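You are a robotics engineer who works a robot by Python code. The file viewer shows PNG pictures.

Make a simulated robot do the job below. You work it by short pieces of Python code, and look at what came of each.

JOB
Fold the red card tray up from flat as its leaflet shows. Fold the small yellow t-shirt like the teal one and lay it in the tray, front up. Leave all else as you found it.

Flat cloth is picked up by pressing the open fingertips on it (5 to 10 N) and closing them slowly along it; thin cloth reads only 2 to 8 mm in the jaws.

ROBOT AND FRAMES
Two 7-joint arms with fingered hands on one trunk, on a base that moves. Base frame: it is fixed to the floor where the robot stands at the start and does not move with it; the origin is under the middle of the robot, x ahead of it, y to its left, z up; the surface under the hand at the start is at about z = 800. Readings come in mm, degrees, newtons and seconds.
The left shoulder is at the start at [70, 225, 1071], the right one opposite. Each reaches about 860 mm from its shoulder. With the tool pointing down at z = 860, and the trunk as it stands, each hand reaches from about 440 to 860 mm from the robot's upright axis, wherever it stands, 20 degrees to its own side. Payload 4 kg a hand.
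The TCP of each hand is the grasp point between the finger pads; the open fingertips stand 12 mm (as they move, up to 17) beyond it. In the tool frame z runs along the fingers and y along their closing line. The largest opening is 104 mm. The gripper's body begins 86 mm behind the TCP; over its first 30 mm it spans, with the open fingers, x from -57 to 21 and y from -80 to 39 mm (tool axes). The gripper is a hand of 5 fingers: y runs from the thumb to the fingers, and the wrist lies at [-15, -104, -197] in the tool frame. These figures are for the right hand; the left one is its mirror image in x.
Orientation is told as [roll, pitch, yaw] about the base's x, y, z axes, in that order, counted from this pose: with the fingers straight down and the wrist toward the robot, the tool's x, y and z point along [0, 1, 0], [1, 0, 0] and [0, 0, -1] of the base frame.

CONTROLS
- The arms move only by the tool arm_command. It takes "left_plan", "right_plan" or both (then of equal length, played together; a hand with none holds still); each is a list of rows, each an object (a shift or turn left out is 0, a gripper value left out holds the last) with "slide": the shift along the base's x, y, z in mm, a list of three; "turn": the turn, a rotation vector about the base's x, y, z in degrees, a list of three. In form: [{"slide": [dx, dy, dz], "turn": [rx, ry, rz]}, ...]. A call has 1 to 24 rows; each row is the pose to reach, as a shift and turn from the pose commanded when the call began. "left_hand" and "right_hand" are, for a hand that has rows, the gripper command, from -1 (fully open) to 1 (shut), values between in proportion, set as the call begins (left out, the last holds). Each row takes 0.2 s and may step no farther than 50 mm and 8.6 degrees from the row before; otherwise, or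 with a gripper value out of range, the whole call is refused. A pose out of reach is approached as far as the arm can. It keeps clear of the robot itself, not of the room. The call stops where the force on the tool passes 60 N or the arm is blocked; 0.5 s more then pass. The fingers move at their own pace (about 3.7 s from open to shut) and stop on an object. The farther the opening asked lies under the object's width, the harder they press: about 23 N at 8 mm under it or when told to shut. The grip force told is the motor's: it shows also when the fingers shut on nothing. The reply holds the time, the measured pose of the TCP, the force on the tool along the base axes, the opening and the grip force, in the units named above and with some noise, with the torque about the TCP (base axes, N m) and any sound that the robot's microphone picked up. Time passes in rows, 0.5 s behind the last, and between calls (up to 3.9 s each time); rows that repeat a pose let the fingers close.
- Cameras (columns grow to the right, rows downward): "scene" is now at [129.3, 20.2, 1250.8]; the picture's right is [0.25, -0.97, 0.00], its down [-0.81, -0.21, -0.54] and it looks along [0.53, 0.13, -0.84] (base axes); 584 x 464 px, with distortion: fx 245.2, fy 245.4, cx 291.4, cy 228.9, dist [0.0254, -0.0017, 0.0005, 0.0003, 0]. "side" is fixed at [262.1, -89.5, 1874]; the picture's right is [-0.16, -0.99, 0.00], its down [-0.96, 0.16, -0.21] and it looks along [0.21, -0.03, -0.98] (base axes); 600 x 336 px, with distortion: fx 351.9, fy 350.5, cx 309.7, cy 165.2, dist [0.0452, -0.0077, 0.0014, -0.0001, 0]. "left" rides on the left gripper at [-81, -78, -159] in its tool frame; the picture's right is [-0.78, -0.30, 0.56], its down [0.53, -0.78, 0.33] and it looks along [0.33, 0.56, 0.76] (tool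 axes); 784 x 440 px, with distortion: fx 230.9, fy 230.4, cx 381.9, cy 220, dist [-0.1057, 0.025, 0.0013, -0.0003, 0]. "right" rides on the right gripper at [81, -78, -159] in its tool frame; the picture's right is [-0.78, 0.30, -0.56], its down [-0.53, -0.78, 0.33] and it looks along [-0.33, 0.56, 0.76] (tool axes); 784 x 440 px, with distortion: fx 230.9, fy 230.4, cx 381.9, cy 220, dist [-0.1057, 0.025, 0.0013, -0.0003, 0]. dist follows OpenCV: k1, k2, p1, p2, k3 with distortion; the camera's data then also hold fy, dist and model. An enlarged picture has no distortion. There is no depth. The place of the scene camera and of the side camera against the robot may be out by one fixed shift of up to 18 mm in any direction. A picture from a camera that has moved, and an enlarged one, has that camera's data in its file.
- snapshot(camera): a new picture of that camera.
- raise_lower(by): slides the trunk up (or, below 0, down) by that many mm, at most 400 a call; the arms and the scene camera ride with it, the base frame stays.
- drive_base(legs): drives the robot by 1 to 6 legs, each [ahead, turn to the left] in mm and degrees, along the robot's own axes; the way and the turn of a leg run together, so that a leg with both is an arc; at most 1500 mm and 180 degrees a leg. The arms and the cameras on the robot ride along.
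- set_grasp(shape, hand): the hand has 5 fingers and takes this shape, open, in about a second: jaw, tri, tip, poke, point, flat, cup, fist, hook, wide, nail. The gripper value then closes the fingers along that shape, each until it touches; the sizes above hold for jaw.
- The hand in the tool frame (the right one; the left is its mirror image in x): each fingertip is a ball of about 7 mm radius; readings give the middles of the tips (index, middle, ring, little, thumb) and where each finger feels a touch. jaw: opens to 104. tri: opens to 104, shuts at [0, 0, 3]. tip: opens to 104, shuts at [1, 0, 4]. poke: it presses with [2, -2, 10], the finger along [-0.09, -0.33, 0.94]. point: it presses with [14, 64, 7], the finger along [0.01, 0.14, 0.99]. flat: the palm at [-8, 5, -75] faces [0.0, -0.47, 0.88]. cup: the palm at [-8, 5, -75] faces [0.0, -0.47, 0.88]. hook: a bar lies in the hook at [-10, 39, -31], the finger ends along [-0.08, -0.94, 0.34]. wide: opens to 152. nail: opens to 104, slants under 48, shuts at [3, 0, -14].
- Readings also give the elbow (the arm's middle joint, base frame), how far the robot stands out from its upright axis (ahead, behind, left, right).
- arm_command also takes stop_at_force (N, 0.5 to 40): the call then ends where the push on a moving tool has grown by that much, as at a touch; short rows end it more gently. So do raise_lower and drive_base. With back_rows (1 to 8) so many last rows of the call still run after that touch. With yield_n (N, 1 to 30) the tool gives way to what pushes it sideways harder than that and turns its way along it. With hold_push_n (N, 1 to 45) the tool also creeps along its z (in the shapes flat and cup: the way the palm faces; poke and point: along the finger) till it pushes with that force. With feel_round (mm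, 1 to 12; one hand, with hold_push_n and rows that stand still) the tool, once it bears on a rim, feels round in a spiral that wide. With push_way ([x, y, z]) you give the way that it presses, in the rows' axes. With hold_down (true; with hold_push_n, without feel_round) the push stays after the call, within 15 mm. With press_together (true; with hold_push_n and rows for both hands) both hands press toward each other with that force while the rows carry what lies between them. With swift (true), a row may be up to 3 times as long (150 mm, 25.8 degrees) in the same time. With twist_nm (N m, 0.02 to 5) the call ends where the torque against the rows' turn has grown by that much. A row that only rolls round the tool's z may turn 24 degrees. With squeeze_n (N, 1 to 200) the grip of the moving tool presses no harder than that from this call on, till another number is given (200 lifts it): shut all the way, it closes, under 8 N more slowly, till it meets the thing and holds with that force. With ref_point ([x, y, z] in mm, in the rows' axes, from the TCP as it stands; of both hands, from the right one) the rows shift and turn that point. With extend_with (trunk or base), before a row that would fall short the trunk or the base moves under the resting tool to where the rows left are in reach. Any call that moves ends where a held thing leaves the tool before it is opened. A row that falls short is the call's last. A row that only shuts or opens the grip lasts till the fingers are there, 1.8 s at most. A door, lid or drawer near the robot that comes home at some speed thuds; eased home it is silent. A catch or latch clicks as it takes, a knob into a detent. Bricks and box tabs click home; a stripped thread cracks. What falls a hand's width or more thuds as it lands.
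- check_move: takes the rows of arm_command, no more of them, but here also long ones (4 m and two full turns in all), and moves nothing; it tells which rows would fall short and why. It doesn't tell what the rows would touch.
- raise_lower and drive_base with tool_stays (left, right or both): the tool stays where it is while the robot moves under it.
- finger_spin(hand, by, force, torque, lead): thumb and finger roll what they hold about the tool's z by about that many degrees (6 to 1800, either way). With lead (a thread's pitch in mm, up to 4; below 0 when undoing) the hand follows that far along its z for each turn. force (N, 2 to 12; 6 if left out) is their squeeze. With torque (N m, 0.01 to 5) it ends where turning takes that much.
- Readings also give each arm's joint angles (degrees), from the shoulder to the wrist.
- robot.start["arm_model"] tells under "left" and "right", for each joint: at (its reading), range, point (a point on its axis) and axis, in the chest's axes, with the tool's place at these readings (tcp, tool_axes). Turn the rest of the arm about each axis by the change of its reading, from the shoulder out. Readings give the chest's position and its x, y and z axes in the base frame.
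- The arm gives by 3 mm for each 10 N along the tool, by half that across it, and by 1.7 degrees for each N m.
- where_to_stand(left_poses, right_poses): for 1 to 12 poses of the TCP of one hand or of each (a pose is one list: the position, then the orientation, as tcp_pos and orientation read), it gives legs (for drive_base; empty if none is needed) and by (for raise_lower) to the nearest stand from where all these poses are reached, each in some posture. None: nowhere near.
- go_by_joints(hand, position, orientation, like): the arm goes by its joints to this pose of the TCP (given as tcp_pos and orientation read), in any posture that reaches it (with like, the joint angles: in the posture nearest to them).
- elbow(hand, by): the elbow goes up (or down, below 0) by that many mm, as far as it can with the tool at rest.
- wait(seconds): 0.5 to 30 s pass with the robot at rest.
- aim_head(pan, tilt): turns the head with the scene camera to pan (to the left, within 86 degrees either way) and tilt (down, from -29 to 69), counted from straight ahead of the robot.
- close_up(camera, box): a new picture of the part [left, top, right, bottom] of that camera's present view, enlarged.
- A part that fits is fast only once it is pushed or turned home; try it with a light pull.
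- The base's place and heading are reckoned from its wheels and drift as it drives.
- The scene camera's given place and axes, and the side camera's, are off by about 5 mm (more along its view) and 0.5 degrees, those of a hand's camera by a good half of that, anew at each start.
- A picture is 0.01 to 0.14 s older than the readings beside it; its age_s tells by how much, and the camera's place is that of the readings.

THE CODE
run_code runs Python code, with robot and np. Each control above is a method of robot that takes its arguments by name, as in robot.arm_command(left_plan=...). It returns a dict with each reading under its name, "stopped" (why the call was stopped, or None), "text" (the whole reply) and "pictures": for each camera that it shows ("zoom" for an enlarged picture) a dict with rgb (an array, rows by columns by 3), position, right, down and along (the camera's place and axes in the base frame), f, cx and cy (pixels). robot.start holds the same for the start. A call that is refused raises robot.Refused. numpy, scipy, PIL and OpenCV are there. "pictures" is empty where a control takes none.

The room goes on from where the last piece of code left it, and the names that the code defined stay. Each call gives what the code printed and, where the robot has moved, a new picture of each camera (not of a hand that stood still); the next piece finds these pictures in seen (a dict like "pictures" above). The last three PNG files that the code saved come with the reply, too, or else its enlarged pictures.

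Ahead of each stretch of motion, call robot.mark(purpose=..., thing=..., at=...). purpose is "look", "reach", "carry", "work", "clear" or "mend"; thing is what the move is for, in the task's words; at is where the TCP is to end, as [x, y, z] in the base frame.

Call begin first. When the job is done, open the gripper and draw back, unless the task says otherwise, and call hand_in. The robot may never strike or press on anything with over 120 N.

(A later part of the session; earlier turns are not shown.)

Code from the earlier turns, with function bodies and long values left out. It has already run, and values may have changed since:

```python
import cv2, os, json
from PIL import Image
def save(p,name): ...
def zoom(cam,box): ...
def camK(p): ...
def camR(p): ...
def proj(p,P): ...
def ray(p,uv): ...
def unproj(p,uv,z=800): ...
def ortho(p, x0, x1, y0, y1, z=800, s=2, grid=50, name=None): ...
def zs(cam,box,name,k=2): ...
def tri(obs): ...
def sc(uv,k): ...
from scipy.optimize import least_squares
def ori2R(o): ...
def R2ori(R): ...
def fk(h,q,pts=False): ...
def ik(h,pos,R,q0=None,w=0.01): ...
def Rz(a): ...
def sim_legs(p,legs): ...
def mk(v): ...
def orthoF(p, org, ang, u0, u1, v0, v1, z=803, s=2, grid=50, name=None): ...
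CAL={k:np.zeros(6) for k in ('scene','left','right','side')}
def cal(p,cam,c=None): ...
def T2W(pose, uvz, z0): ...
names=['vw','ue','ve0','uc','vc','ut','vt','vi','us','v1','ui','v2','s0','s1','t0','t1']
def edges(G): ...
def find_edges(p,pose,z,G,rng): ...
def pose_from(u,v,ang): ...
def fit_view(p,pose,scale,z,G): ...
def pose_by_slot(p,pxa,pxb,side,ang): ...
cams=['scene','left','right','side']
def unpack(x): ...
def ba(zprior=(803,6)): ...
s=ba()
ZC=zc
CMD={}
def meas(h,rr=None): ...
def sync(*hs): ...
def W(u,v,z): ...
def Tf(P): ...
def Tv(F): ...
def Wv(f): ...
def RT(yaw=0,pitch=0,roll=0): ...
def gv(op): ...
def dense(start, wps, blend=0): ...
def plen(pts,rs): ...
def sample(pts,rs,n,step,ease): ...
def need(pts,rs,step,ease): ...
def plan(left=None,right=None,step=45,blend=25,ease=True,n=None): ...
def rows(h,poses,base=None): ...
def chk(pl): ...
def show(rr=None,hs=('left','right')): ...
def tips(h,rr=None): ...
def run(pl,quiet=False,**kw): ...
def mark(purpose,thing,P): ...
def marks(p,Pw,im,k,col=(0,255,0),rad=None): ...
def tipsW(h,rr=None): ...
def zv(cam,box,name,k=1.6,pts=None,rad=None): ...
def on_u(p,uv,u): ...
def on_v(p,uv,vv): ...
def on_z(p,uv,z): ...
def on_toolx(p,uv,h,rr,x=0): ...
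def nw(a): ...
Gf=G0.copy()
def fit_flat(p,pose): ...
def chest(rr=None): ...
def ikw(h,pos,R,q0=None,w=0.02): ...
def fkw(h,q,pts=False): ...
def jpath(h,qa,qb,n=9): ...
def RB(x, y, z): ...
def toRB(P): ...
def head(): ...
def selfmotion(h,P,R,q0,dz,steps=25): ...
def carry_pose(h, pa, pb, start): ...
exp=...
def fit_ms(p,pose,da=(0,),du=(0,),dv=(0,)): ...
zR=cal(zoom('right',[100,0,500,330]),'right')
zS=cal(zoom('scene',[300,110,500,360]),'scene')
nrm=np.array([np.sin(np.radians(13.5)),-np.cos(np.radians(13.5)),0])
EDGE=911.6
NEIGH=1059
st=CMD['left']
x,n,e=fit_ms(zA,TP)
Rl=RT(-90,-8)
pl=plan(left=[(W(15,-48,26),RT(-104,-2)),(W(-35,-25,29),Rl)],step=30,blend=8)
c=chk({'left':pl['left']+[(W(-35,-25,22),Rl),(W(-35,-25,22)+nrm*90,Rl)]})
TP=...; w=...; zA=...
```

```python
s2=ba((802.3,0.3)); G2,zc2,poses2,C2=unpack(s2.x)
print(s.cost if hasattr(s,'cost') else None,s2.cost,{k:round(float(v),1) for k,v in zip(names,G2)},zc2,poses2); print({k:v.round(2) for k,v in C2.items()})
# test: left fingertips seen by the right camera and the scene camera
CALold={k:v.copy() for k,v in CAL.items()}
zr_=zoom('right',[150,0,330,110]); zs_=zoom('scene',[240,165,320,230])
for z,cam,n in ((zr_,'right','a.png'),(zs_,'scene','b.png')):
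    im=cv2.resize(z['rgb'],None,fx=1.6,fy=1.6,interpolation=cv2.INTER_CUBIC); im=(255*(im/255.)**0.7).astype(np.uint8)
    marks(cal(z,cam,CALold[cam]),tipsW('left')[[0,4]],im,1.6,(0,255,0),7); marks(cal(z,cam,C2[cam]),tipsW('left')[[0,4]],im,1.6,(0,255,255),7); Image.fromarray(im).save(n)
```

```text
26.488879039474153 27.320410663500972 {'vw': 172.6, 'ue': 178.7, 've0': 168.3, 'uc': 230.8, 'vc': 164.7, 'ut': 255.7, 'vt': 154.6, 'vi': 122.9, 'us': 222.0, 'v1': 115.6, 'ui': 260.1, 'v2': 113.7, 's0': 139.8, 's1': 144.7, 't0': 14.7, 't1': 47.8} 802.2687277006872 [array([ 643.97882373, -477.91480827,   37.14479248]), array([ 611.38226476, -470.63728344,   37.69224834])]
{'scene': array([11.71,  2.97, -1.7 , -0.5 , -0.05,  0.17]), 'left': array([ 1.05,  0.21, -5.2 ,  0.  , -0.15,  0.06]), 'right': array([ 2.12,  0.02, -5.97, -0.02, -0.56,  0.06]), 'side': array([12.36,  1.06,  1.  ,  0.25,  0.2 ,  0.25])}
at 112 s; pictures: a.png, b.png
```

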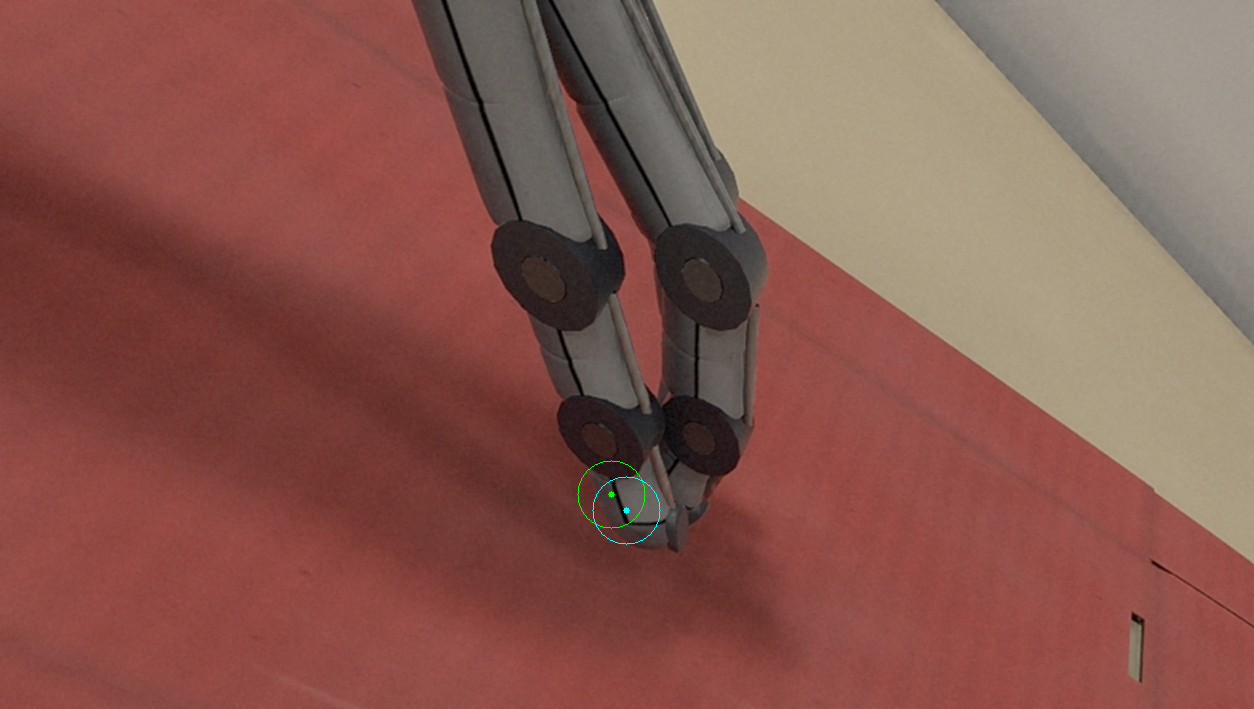

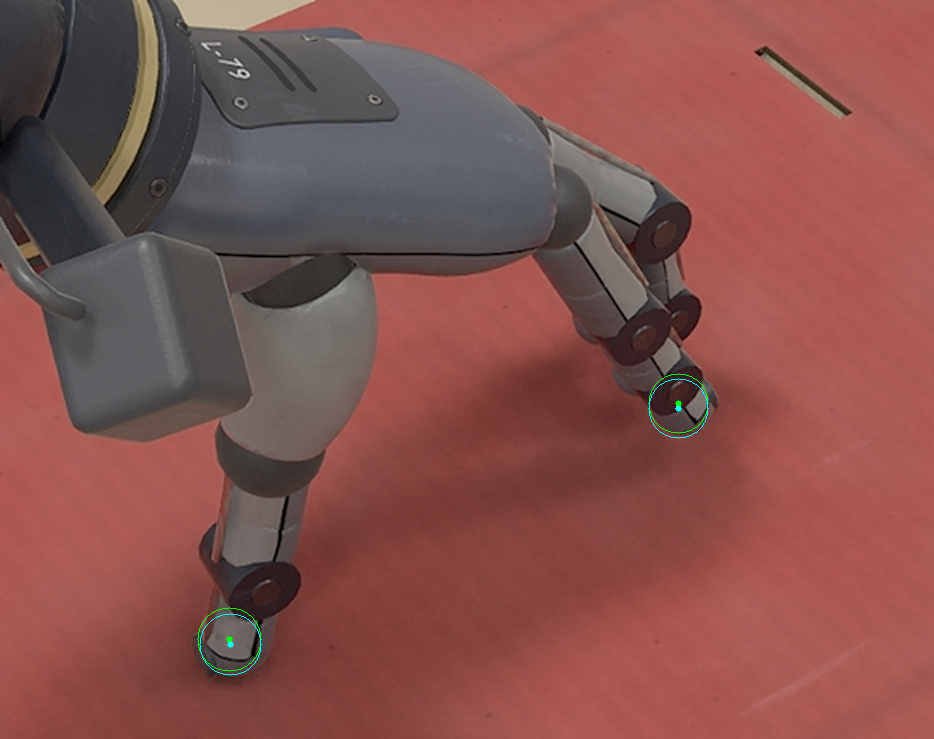

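```python
for c in cams: CAL[c]=C2[c].copy()
ZC=802.3; Gf=Gf*0.9942
zA=cal(zoom('scene',[160,100,480,370]),'scene'); x,n,e=fit_ms(zA,TP); print(x,n,e); TP=x.copy(); sync()
cs=cal(seen['scene'],'scene')
for uv in ((318,123),(385,327),(358,122),(465,322)): P=unproj(cs,[uv],800)[0]; print(uv,P.round(0),round(P@nrm,1))
VH,VW,UE,UH,UR1,UR2,UI=119.3,172.6,146.1,149.1,202.8,209.8,260.1
def about(pose,pt_tool,Rnew):
    c=pose[0]+pose[1]@np.array(pt_tool,float); return c-Rnew@np.array(pt_tool,float),Rnew
o=R2ori(CMD['left'][1]); Lp=about(CMD['left'],[0,-59,9],ori2R([o[0],o[1]+7,o[2]]))
mark('work','red card tray: hold the base down',Lp[0])
pl=plan(left=[Lp],n=2,ease=False); pl['left']+=[Lp]*3
r=run(pl,hold_push_n=23,push_way=[0,0,-1],hold_down=True)
# right hand: place the thumb's ball centre
THB=np.array([-1.0,-28.5,-13.5]); IXB=np.array([0,30.7,-14.0])
def at_tip(P,R,tip): return P-R@tip,R
Rr=RT(0,-18)
e0=at_tip(W(118,-188,25),Rr,THB); e1=at_tip(W(118,-187,-7),Rr,THB)
print(Tf(e1[0]),Tf(e1[0]+Rr@IXB))
pl=plan(right=[e0,e1],step=35,blend=12); c=chk(pl)
if 'every row is in reach' in c['text']:
    mark('reach','red card tray: near long wall',e1[0]); r=run(pl); print(tips('right')[[0,4]].round(1),r['right_joint angles'],r['right_elbow'])
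    za=zv('right',[290,190,460,345],'a.png',1.6); zb=zv('left',[400,40,540,130],'b.png',1.6)
```

```text
[ 662.35928818 -608.00716888   44.31291563] 68 0.18185293466387253
(318, 123) [1126. -671.  800.] 915.6
(385, 327) [ 363. -843.  800.] 904.5
(358, 122) [1155. -826.  800.] 1072.5
(465, 322) [ 393. -990.  800.] 1054.1
left tcp [-30.6 -26.6   9.7] rpy [  0.3  -1.7 -91.6] F [-6.3  3.1 23.4] open 98.9 grip 0.0
right tcp [ 173.8 -247.6   55.2] rpy [ -0.3 -12.1 -20.8] F [ 0.7  0.9 -0.2] open 44.3 grip 0.1
 t 113.4 stopped None {'left_mean force': [-1.44, 5.87, 21.87], 'left_still pressing with': 23, 'left_touch': [None, [8.7, 59.7, 11.3], None, None, [-0.6, -56.6, 6.6]], 'right_mean force': [1.07, 0.1, -0.18], "left joints allow a turn about the tool's z of": [50.0, -90.0]}
[ 117.         -155.72315986  -11.03227863] [ 117.         -130.85196273   11.76933433]
check: every row is in reach
right fingertips at the last pose, as now bent (base frame): [[648.0, -784.0, 814.0], [625.0, -821.0, 835.0], [631.0, -835.0, 842.0], [637.0, -847.0, 848.0], [607.0, -824.0, 796.0]]
left tcp [-31.3 -26.    9.4] rpy [  0.4  -2.4 -91.5] F [-10.7   0.1  23.7] open 98.5 grip 0.1
right tcp [ 116.9 -156.7  -10. ] rpy [ -0.1 -18.3   0.1] F [1.1 0.3 0.3] open 44.3 grip 0.0
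 t 115.9 stopped None {'left_still pressing with': 23, 'left_touch': [None, [9.6, 61.1, 11.6], None, None, [-1.7, -60.3, 5.7]], "right joints allow a turn about the tool's z of": [120.0, -200.0]}
[[ 115.9 -132.5   12.3]
 [ 115.8 -189.8   -6.6]] [-5.5, 55.3, 2.1, 120.8, 53.7, -48.6, 4.9] [315.0, -1139.0, 883.0]
at 116 s; pictures: scene, right, left, side, a.png, b.png
```

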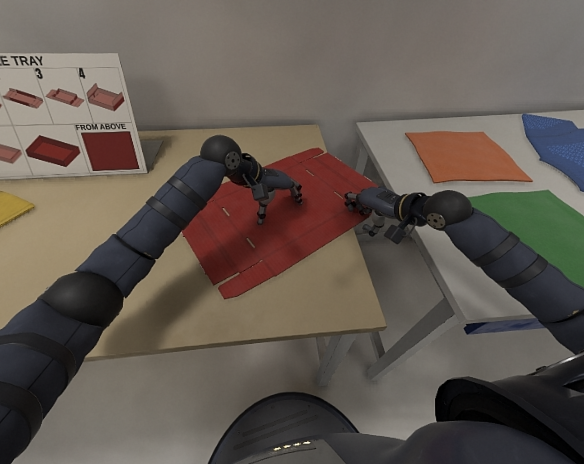

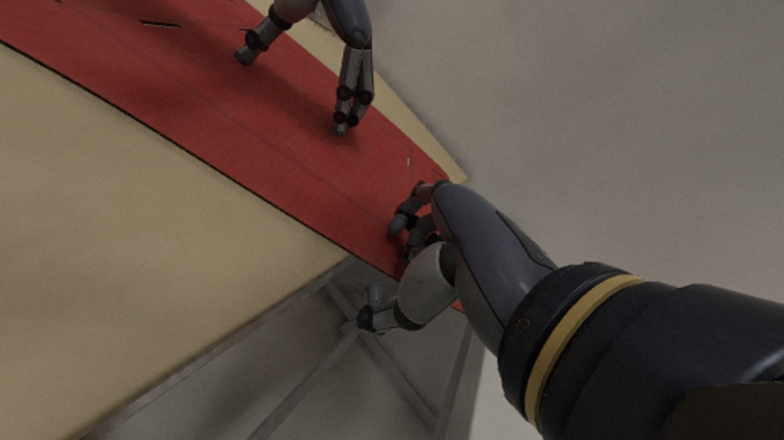

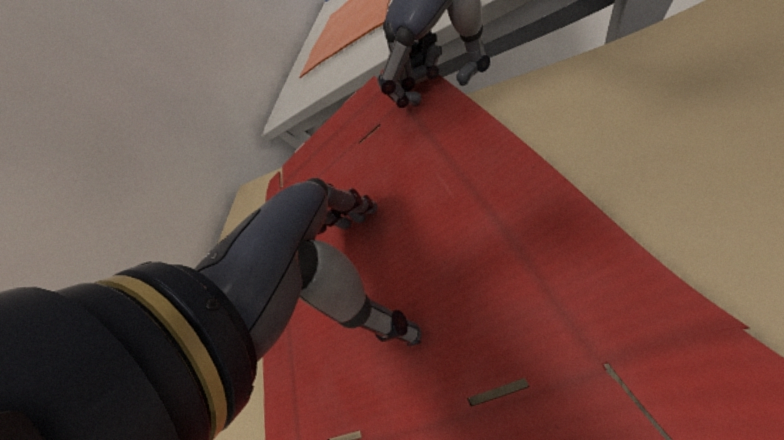

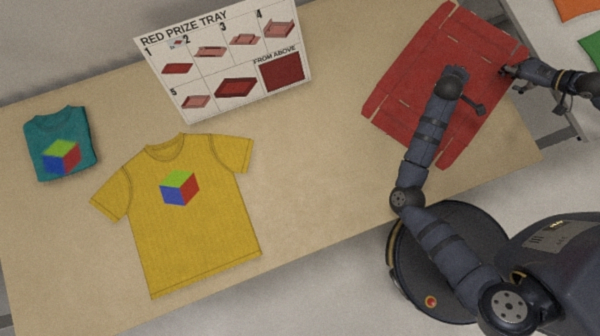

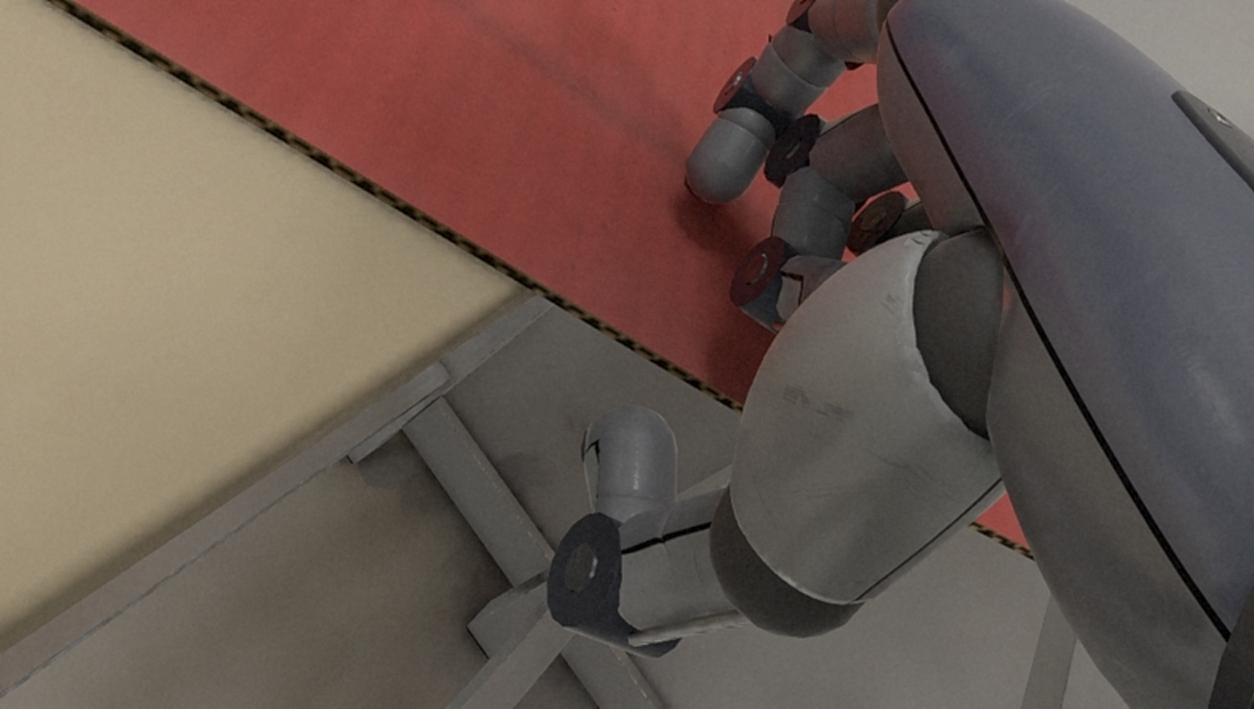

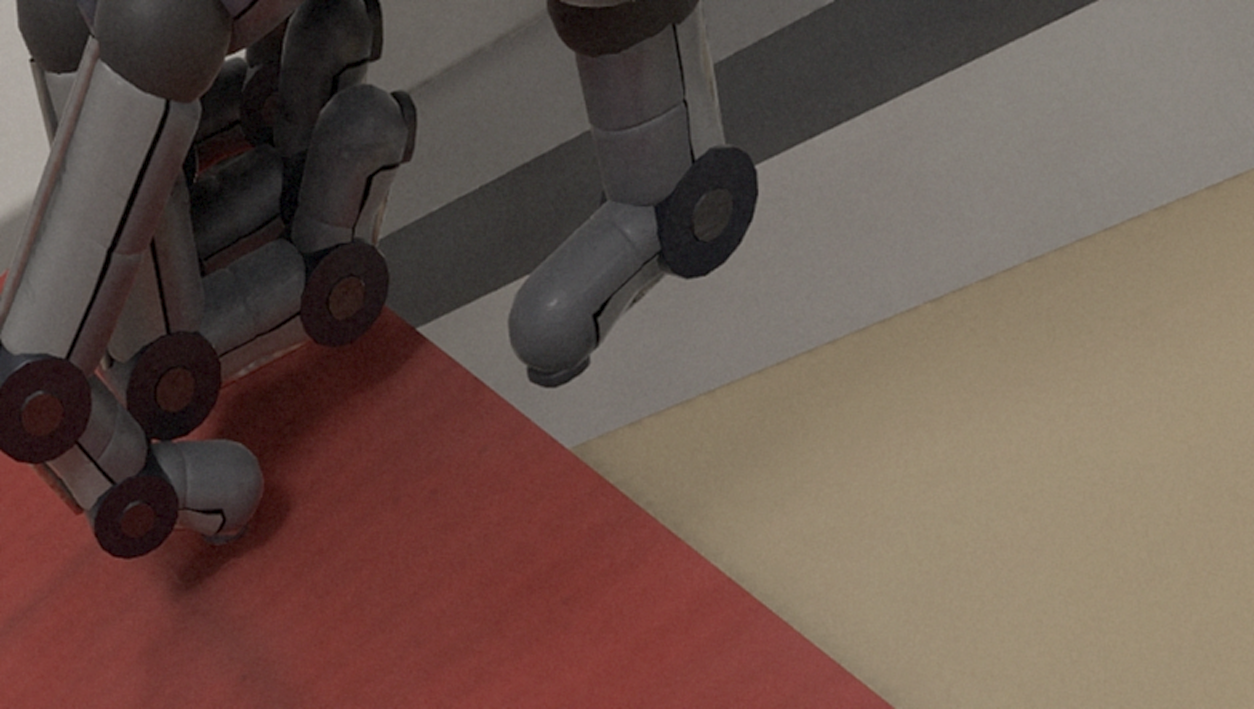

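```python
def arc_vz(a,rc,rb=9.0):
    c,s_=np.cos(np.radians(a)),np.sin(np.radians(a)); return rc*c+rb*s_, -1.2+rc*s_-rb*c    # outward distance from the hinge, height
def nearpose(a,rc=46,u=118):
    d,z=arc_vz(a,rc); return at_tip(W(u,-VH-d,z),RT(0,float(np.interp(a,[0,90],[-23,-12]))),THB)
mark('work','red card tray: near long wall',nearpose(100)[0])
seq=[at_tip(W(118,-182,-10),RT(0,-22),THB),at_tip(W(118,-173,-10.5),RT(0,-23),THB),nearpose(0,47)]+[nearpose(a) for a in (6,14,22,28)]
r=run({'right':seq}); print(tips('right')[4].round(1))
if r.get('right_touch') and r['right_touch'][4] is not None and abs(r['right_force'][2])<12:
    r=run({'right':[nearpose(a,45) for a in (36,48,60,72,84,92)]}); print(tips('right')[4].round(1),r['right_elbow'])
za=zv('right',[290,190,460,345],'a.png',1.6); zb=zv('left',[380,20,580,160],'b.png',1.6)
```

```text
left tcp [-28.2 -26.6   8.7] rpy [  0.2  -1.5 -91.5] F [-2.1  0.6 24.3] open 98.5 grip 0.2
right tcp [ 118.7 -134.2    6.3] rpy [  0.2 -20.   -0.1] F [ 0.4 -2.5 -8. ] open 46.0 grip 0.0
 t 117.8 stopped None {'left_still pressing with': 23, 'left_touch': [None, [8.9, 67.3, 9.3], None, None, [-3.1, -63.4, 7.0]], 'right_touch': [None, None, None, None, [2.6, -28.4, -18.1]], "right joints allow a turn about the tool's z of": [120.0, -200.0]}
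[ 116.4 -167.6    8.3]
left tcp [-26.5 -26.3  10.2] rpy [  0.4  -1.8 -91.2] F [ 2.6  2.6 23.2] open 92.4 grip 0.2
right tcp [119.  -98.1  37.5] rpy [ -0.2 -12.5   0.2] F [ 0.2 -4.9 -4.2] open 44.8 grip 0.1
 t 119.7 stopped None {'left_still pressing with': 23, 'left_touch': [None, [9.1, 58.5, 11.7], None, None, [-3.4, -64.2, 7.7]], 'right_touch': [None, None, None, None, [0.6, -24.9, -14.1]], "right joints allow a turn about the tool's z of": [80.0, -190.0]}
[ 118.8 -130.9   45.3] [396.0, -1088.0, 888.0]
at 122 s; pictures: scene, right, left, side, a.png, b.png
```

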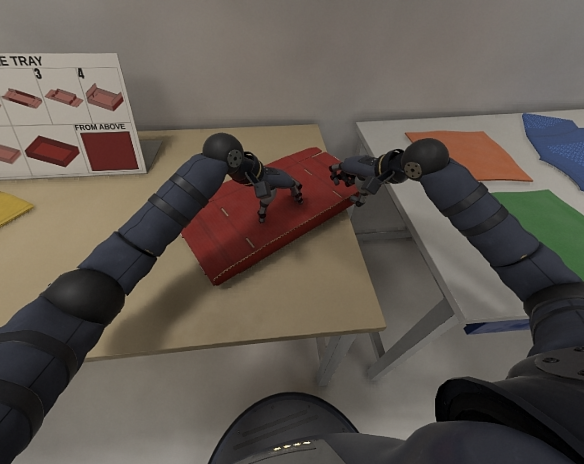

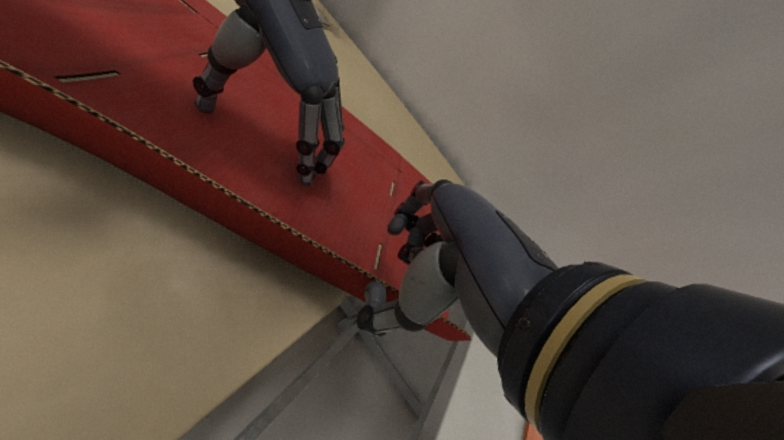

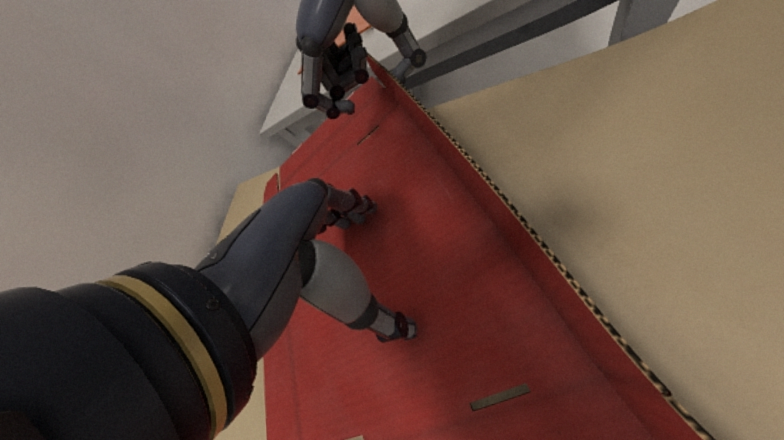

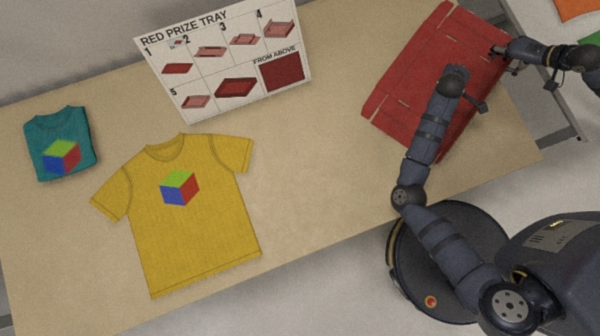

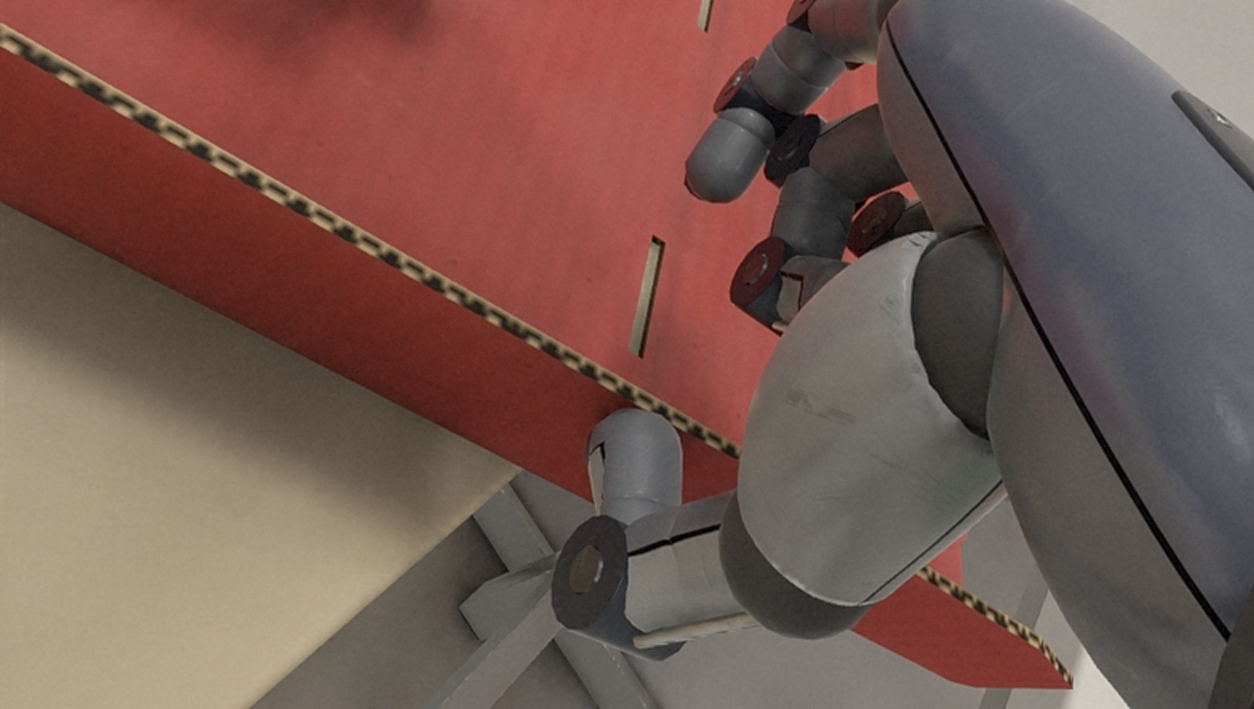

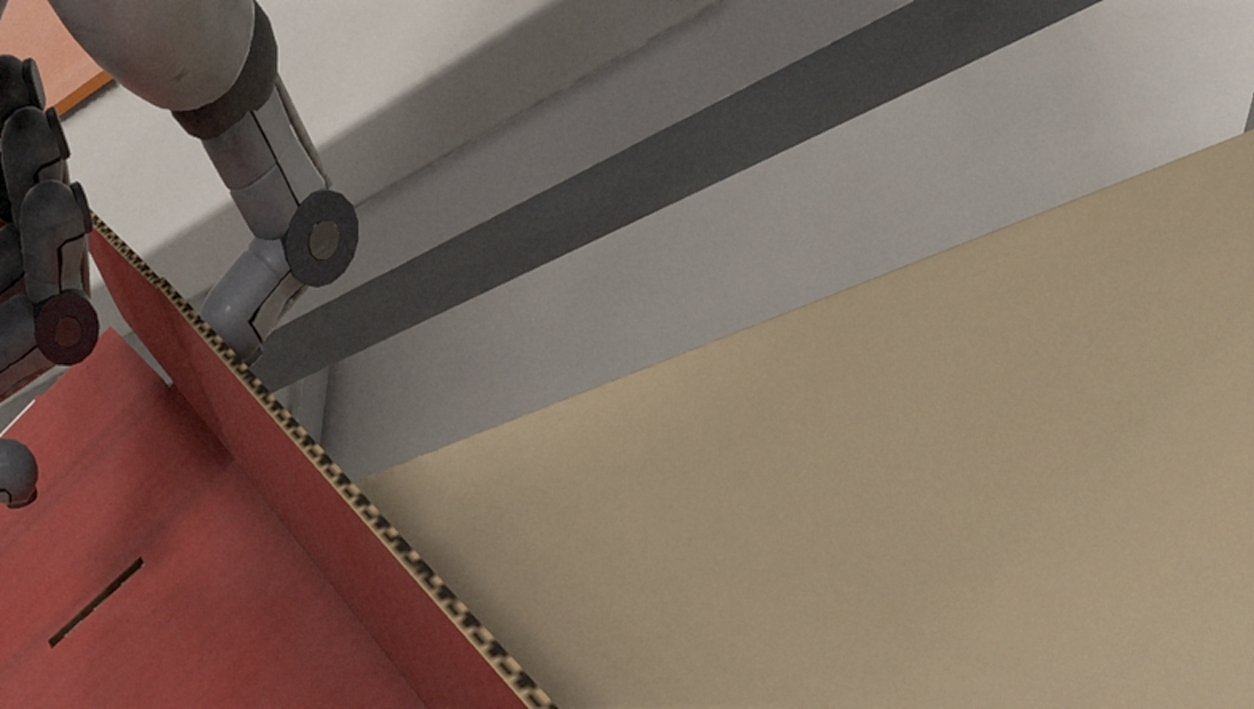

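```python
def wall_angle(p,uv,side,R=VW-VH):
    # ray against the cylinder round a long wall's hinge
    o=Tf(p['position']); d=Tv(ray(p,[uv])[0]); oy=side*o[1]-VH; dy=side*d[1]; oz=o[2]+1.2
    A=dy*dy+d[2]**2; B=2*(oy*dy+oz*d[2]); Cc=oy*oy+oz*oz-R*R; D=B*B-4*A*Cc
    if D<0: return None
    t=(-B-np.sqrt(D))/(2*A); return round(float(np.degrees(np.arctan2(oz+t*d[2],oy+t*dy))),1),round(float(o[0]+t*d[0]),1)
print('now',wall_angle(zb,sc((450,590),1.6),-1),wall_angle(za,sc((300,205),1.6),-1))
print('slot',on_z(za,sc((657,237),1.6),0).round(1),on_z(za,sc((636,356),1.6),0).round(1),on_z(zb,sc((141,561),1.6),0).round(1),on_z(zb,sc((51,643),1.6),0).round(1))
```

```text
now (83.0, 3.8) (85.4, 51.5)
slot [142.6 -39.4   0. ] [144.  -76.4   0. ] [143.  -76.9   0. ] [142.3 -41.2   0. ]
at 122 s; pictures: none, as the robot has not moved
```

```python
r=run({'right':[nearpose(a,44) for a in (100,108,115,120)]})
zb=cal(zoom('left',[380,20,580,160]),'left'); im1=zb['rgb']
r=run({'right':[nearpose(a,44) for a in (112,98,84)]+[at_tip(W(105,-146,44),RT(0,-12),THB)]})
zb2=zv('left',[380,20,580,160],'b.png',1.6); Image.fromarray(cv2.resize(im1,None,fx=1.6,fy=1.6)).save('a.png'); za=zv('right',[200,130,460,345],'c.png',1.6)
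```

```text
left tcp [-29.8 -26.1  10.2] rpy [  0.4  -1.1 -91.2] F [-2.8  3.4 22.1] open 92.6 grip 0.1
right tcp [118.6 -77.3  37.2] rpy [ -0.3 -12.3   0.2] F [ 1.2 -7.6 -0.3] open 45.2 grip 0.1
 t 124.8 stopped None {'left_still pressing with': 23, 'left_touch': [None, [8.2, 62.6, 10.2], None, None, [-4.0, -60.4, 9.4]], 'right_touch': [None, None, None, None, [-1.7, -25.0, -5.9]], "right joints allow a turn about the tool's z of": [80.0, -180.0]}
left tcp [-30.2 -25.3  10.4] rpy [  0.3  -1.2 -91.3] F [-4.1  3.9 23.4] open 92.9 grip 0.0
right tcp [ 105.2 -116.    37.6] rpy [ -0.2 -12.3   0.1] F [ 1.3 -0.3  0.1] open 45.4 grip 0.1
 t 127.0 stopped None {'left_still pressing with': 23, 'left_touch': [None, [9.1, 62.1, 11.1], None, None, [-5.0, -61.0, 9.1]], 'right_touch': [None, None, None, None, [1.6, -24.2, -13.6]], "right joints allow a turn about the tool's z of": [70.0, -190.0]}
at 130 s; pictures: scene, right, side, b.png, a.png, c.png
```

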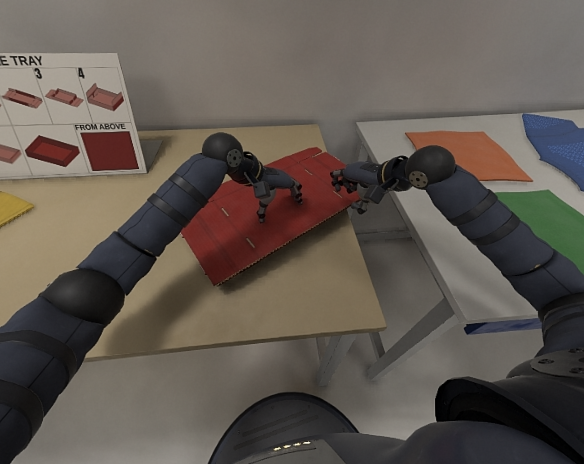

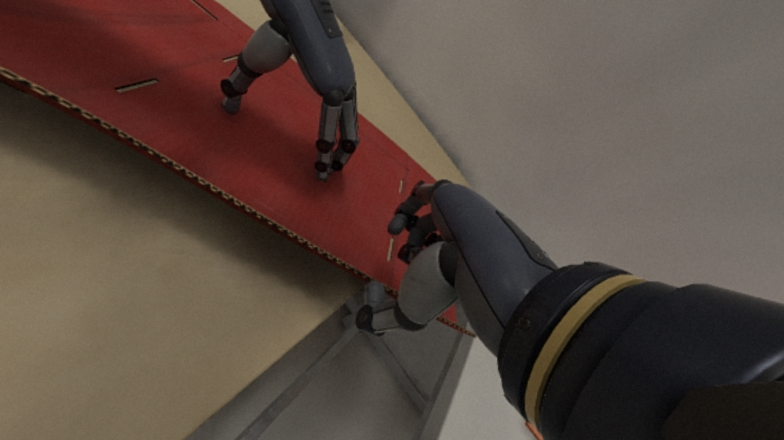

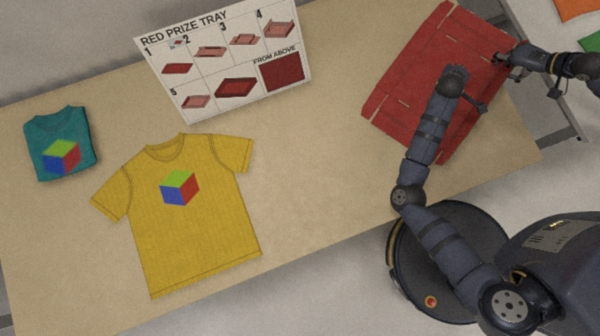

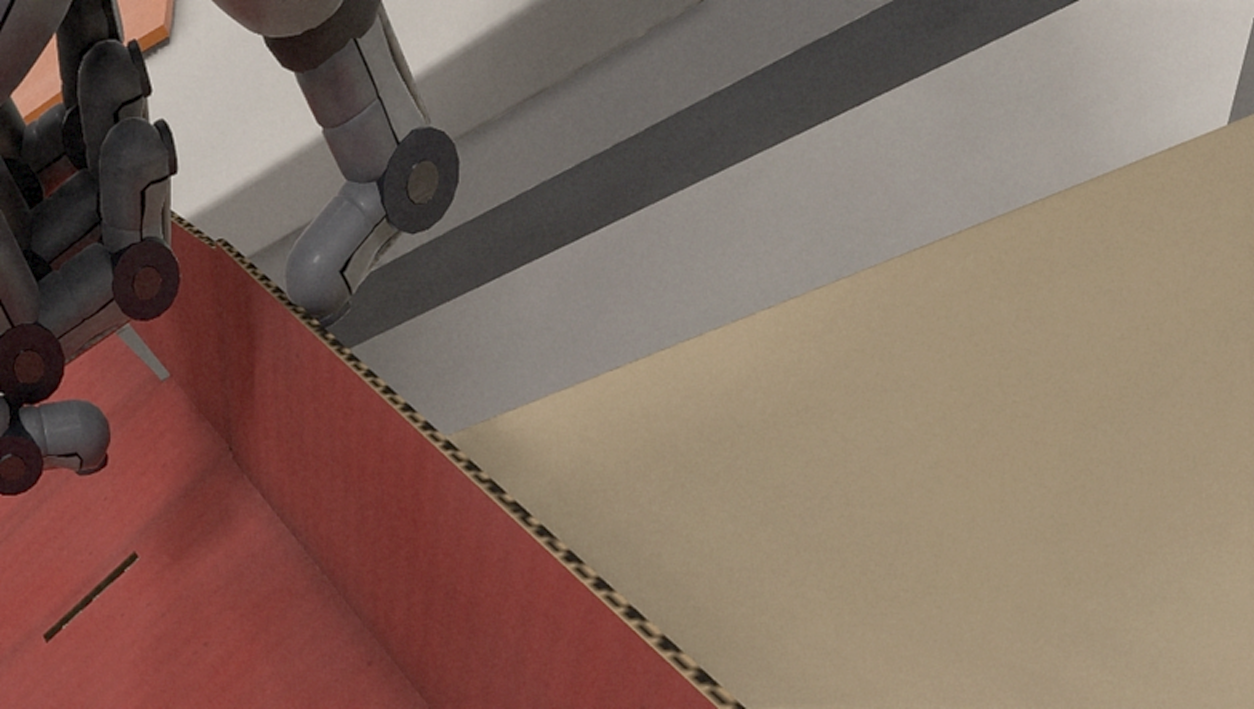

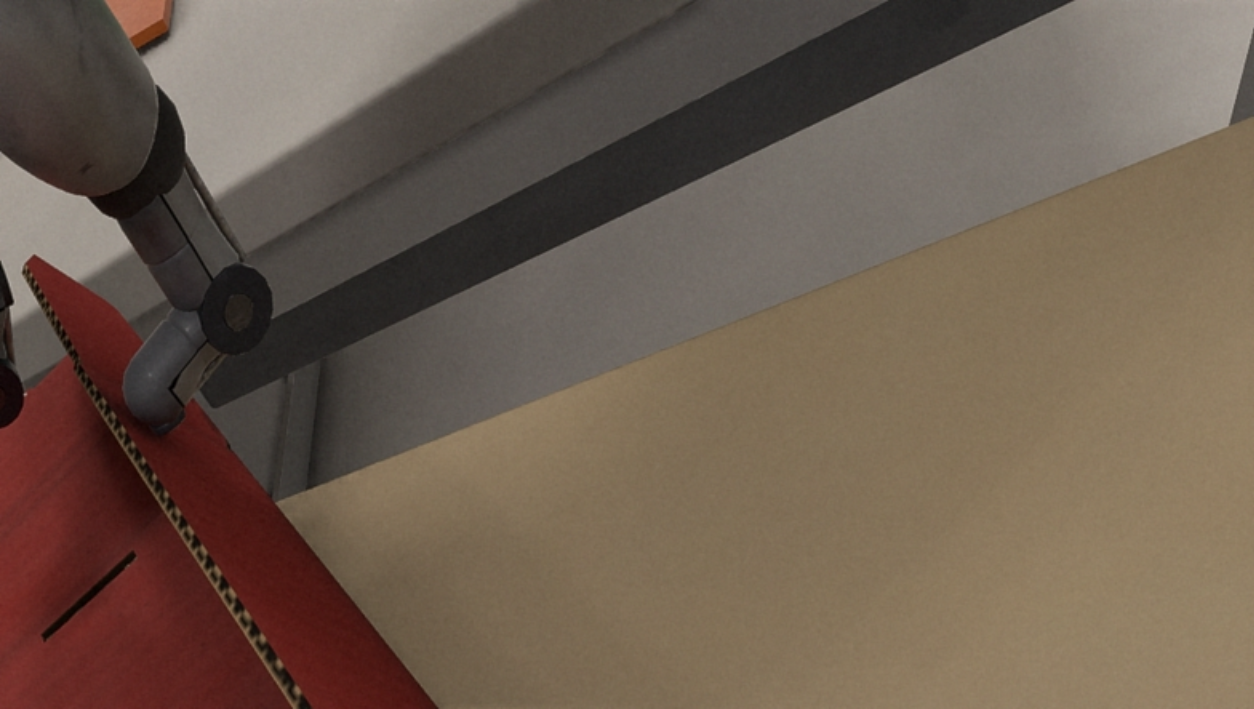

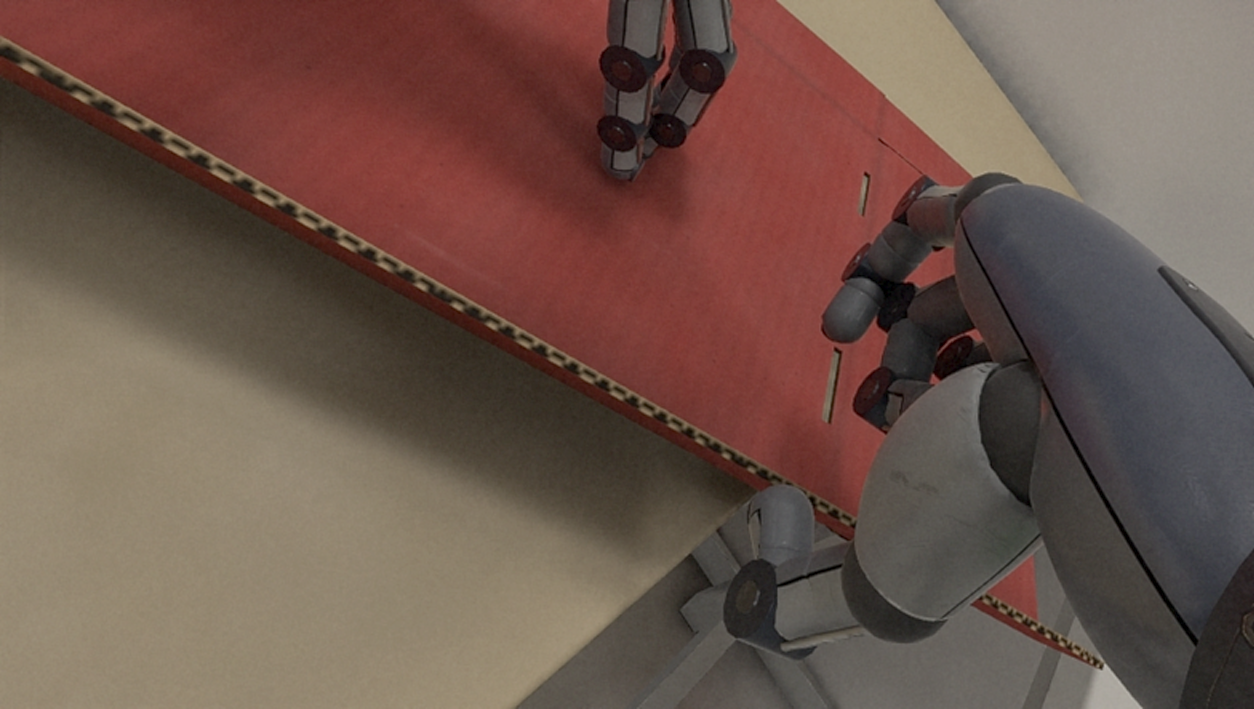

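```python
ST=dict(N=0,F=0,eNL=0,eNR=0,eFL=0,eFR=0,L=0,R=0,L1=0,L2=0,R1=0,R2=0)
def wallpt(side,a,u,h):   # point on a long wall (side -1 near, +1 far), h from hinge
    a=np.radians(a); return np.array([u,side*(VH+h*np.cos(a)),-1.2+h*np.sin(a)])
def earpt(side,su,a,b,d,h):
    ar,br=np.radians(a),np.radians(b); nin=np.array([0,-side*np.sin(ar),np.cos(ar)])
    return wallpt(side,a,su*UE,h)+d*(np.cos(br)*np.array([su,0,0])+np.sin(br)*nin)
def endpts(su,a,b,c):
    p=[np.array([UH,-1.2])]
    for L_,ang in ((UR1-UH,a),(UR2-UR1,a+b),(UI-UR2,a+b+c),(3,a+b+c)):
        p.append(p[-1]+L_*np.array([np.cos(np.radians(ang)),np.sin(np.radians(ang))]))
    return [lambda v,q=q: np.array([su*q[0],v,q[1]]) for q in p]
def model(S):
    M={}
    M['base']=[np.array([a*UH,b*VH,0]) for a,b in ((1,1),(1,-1),(-1,-1),(-1,1))]
    for su,ns in ((-1,'L'),(1,'R')):
        for sv,nv in ((-1,'N'),(1,'F')):
            M['slot'+nv+ns]=[np.array([su*a,sv*b,0]) for a,b in ((139.8,45),(144.7,45),(144.7,81.7),(139.8,81.7))]
            M['ear'+nv+ns]=[earpt(sv,su,S[nv],S['e'+nv+ns],d,h) for d,h in ((0,3.6),(105.5,3.6),(109.6,8),(109.6,35.3),(84.7,45.4),(0,51.3))]
        e=endpts(su,S[ns],S[ns+'1'],S[ns+'2'])
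        M['out'+ns]=[e[0](-120.8),e[0](120.8),e[1](120.8),e[1](-120.8)]
        M['in'+ns]=[e[2](-116.5),e[2](116.5),e[3](113.7),e[3](80),e[4](78),e[4](48),e[3](46),e[3](-46),e[4](-48),e[4](-78),e[3](-80),e[3](-113.7)]
    for sv,nv in ((-1,'N'),(1,'F')):
        M['wall'+nv]=[wallpt(sv,S[nv],-UE,0),wallpt(sv,S[nv],-UE,VW-VH),wallpt(sv,S[nv],UE,VW-VH),wallpt(sv,S[nv],UE,0)]
    return M
def overlay(p,name,k=1.6,S=None,pose=None,pts=None):
    im=cv2.resize(p['rgb'],None,fx=k,fy=k,interpolation=cv2.INTER_CUBIC); im=(255*(im/255.)**0.7).astype(np.uint8)
    for n,poly in model(S or ST).items():
        poly=np.array(poly+[poly[0]]); d=np.concatenate([np.linspace(a,b,8) for a,b in zip(poly[:-1],poly[1:])])
        uv=proj(p,T2W(TP if pose is None else pose,d,ZC)); ok=(abs(uv)<5000).all(1)
        q=((uv+.5)*k).astype(np.int32)
        for i in range(len(q)-1):
            if ok[i] and ok[i+1]: cv2.line(im,tuple(map(int,q[i])),tuple(map(int,q[i+1])),(0,255,255),1,cv2.LINE_AA)
    if pts is not None: marks(p,pts,im,k,rad=7)
    Image.fromarray(im).save(name)
def fit_pts(obs,free=(),pose=True,lines=()):
    # obs: (picture,uv,panel,index); lines: (picture,uv,panel,i,j)
    def st(x): 
        S=dict(ST); S.update(dict(zip(free,x[3:]))); return S
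    def f(x):
        M=model(st(x)); po=TP+x[:3]; res=[x[:3]*(0.01 if pose else 100)]
        for p,uv,n,i in obs:
            P=T2W(po,[M[n][i]],ZC)[0]; v=ray(p,[uv])[0]; d=P-p['position']; res.append(d-v*(d@v))
        for p,uv,n,i,j in lines:
            A,B=T2W(po,[M[n][i],M[n][j]],ZC); v=ray(p,[uv])[0]; c=np.cross(B-A,v); res.append([(A-p['position'])@c/np.linalg.norm(c)])
        return np.concatenate(res)
    s=least_squares(f,np.r_[0,0,0,[ST[k] for k in free]],loss='soft_l1'); 
    print('shift',Tv(np.r_[s.x[:2],0])[:2].round(1),round(s.x[2],2),{k:round(v,1) for k,v in zip(free,s.x[3:])},'res',round(np.abs(s.fun[3:]).max(),1))
    return TP+s.x[:3],st(s.x)
zA=cal(zoom('scene',[170,130,400,300]),'scene'); x,n,e=fit_ms(zA,TP,(0,1.5),(0,),(0,4)); print(Tf([x[0],x[1],ZC]),x[2]-TP[2],n,e); TP=x.copy(); sync()
print('overbent',wall_angle(zb,sc((200,550),1.6),-1),'released',wall_angle(zb2,sc((560,555),1.6),-1),wall_angle(za,sc((440,292),1.6),-1))
ST['N']=66; overlay(zA,'a.png',2); overlay(zb2,'b.png')
```

```text
[-0.49271723  2.14303303  0.        ] 0.7882477879742211 57 0.12295734110773172
overbent (110.7, 54.4) released (63.8, -3.7) (62.6, 11.7)
at 132 s; pictures: a.png, b.png
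```

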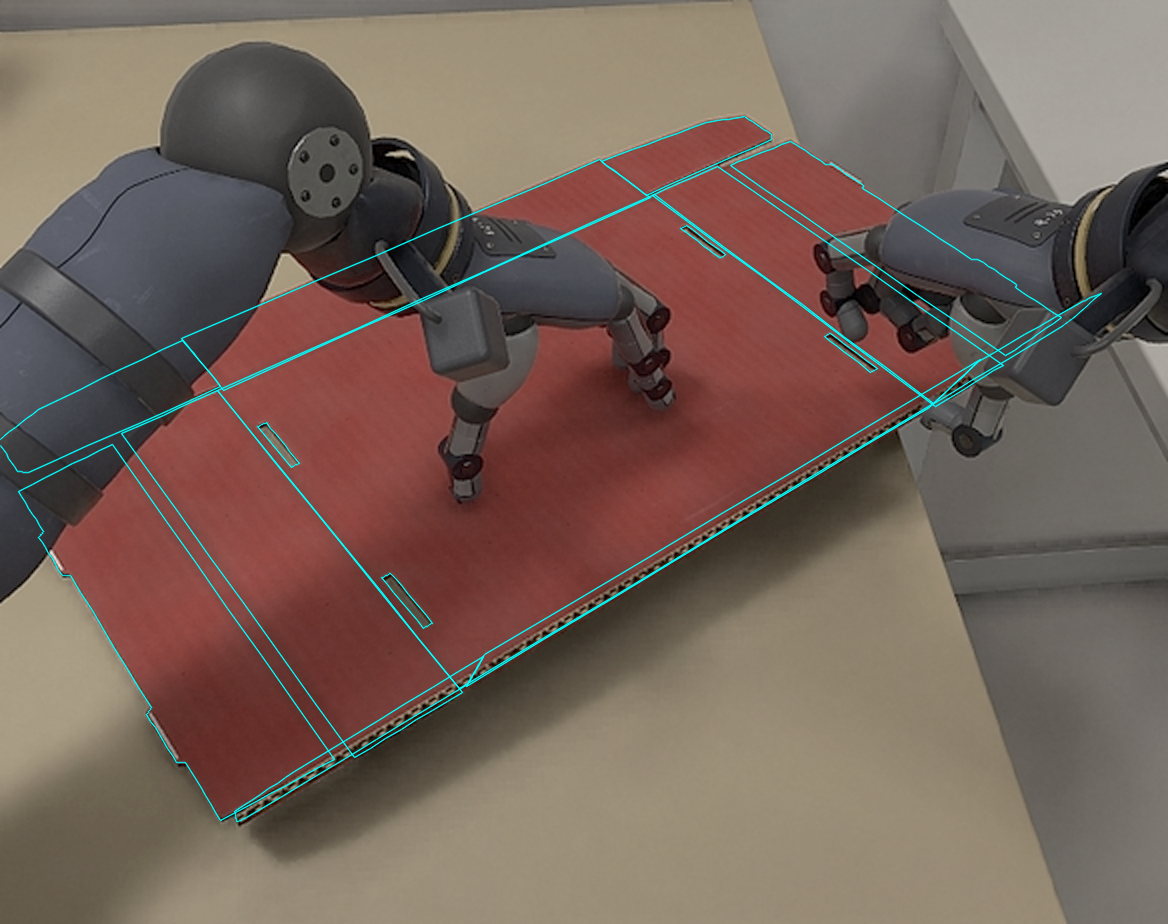

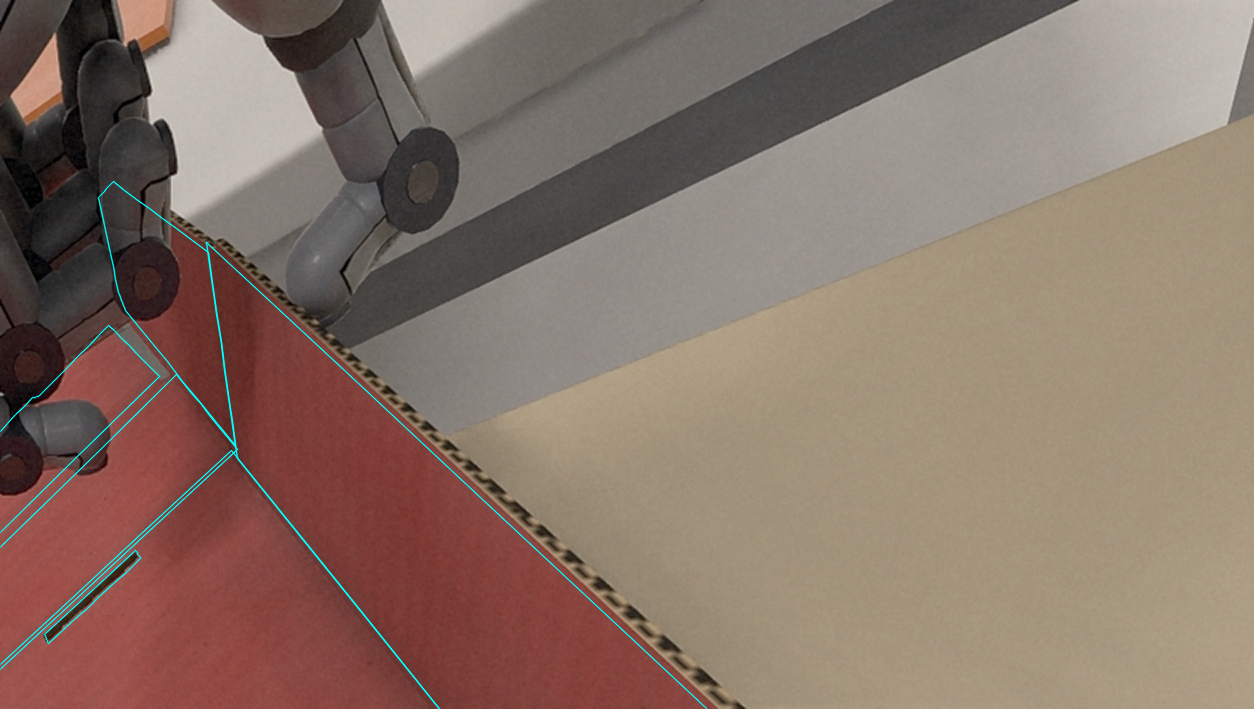

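```python
ST['N']=63
mark('work','red card tray: near long wall',nearpose(145,42,110)[0])
r=run({'right':[nearpose(a,43,110) for a in (78,96,114,128,138,145)]})
zb=cal(zoom('left',[340,40,540,180]),'left')
r=run({'right':[nearpose(a,43,110) for a in (136,120,102,86,74)]})
zb2=cal(zoom('left',[340,40,540,180]),'left')
overlay(zb,'a.png',S=dict(ST,N=140)); overlay(zb2,'b.png',S=dict(ST,N=85))
```

```text
left tcp [-30.4 -27.7  10.5] rpy [  0.5  -1.3 -92.1] F [-3.7  5.9 22.3] open 92.9 grip 0.1
right tcp [109.  -63.1  26.5] rpy [ -0.1 -11.8  -0.2] F [  1.  -12.1   5.9] open 46.1 grip 0.1
 t 133.7 stopped None {'left_still pressing with': 23, 'left_touch': [None, [8.6, 62.1, 12.0], None, None, [-4.2, -61.0, 8.8]], 'right_touch': [None, None, None, None, [-2.4, -25.9, -5.8]], "right joints allow a turn about the tool's z of": [120.0, -180.0]}
left tcp [-30.  -26.   10.3] rpy [  0.4  -1.2 -91.9] F [-2.7  5.4 23. ] open 92.8 grip 0.1
right tcp [ 107.9 -110.1   30.9] rpy [  0.1 -13.6  -0.3] F [ 1.1 -0.1 -0.5] open 45.4 grip 0.0
 t 136.6 stopped None {'left_still pressing with': 23, 'left_touch': [None, [9.3, 61.4, 10.9], None, None, [-4.6, -61.6, 8.9]], "right joints allow a turn about the tool's z of": [80.0, -190.0]}
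at 137 s; pictures: scene, right, side, a.png, b.png
```

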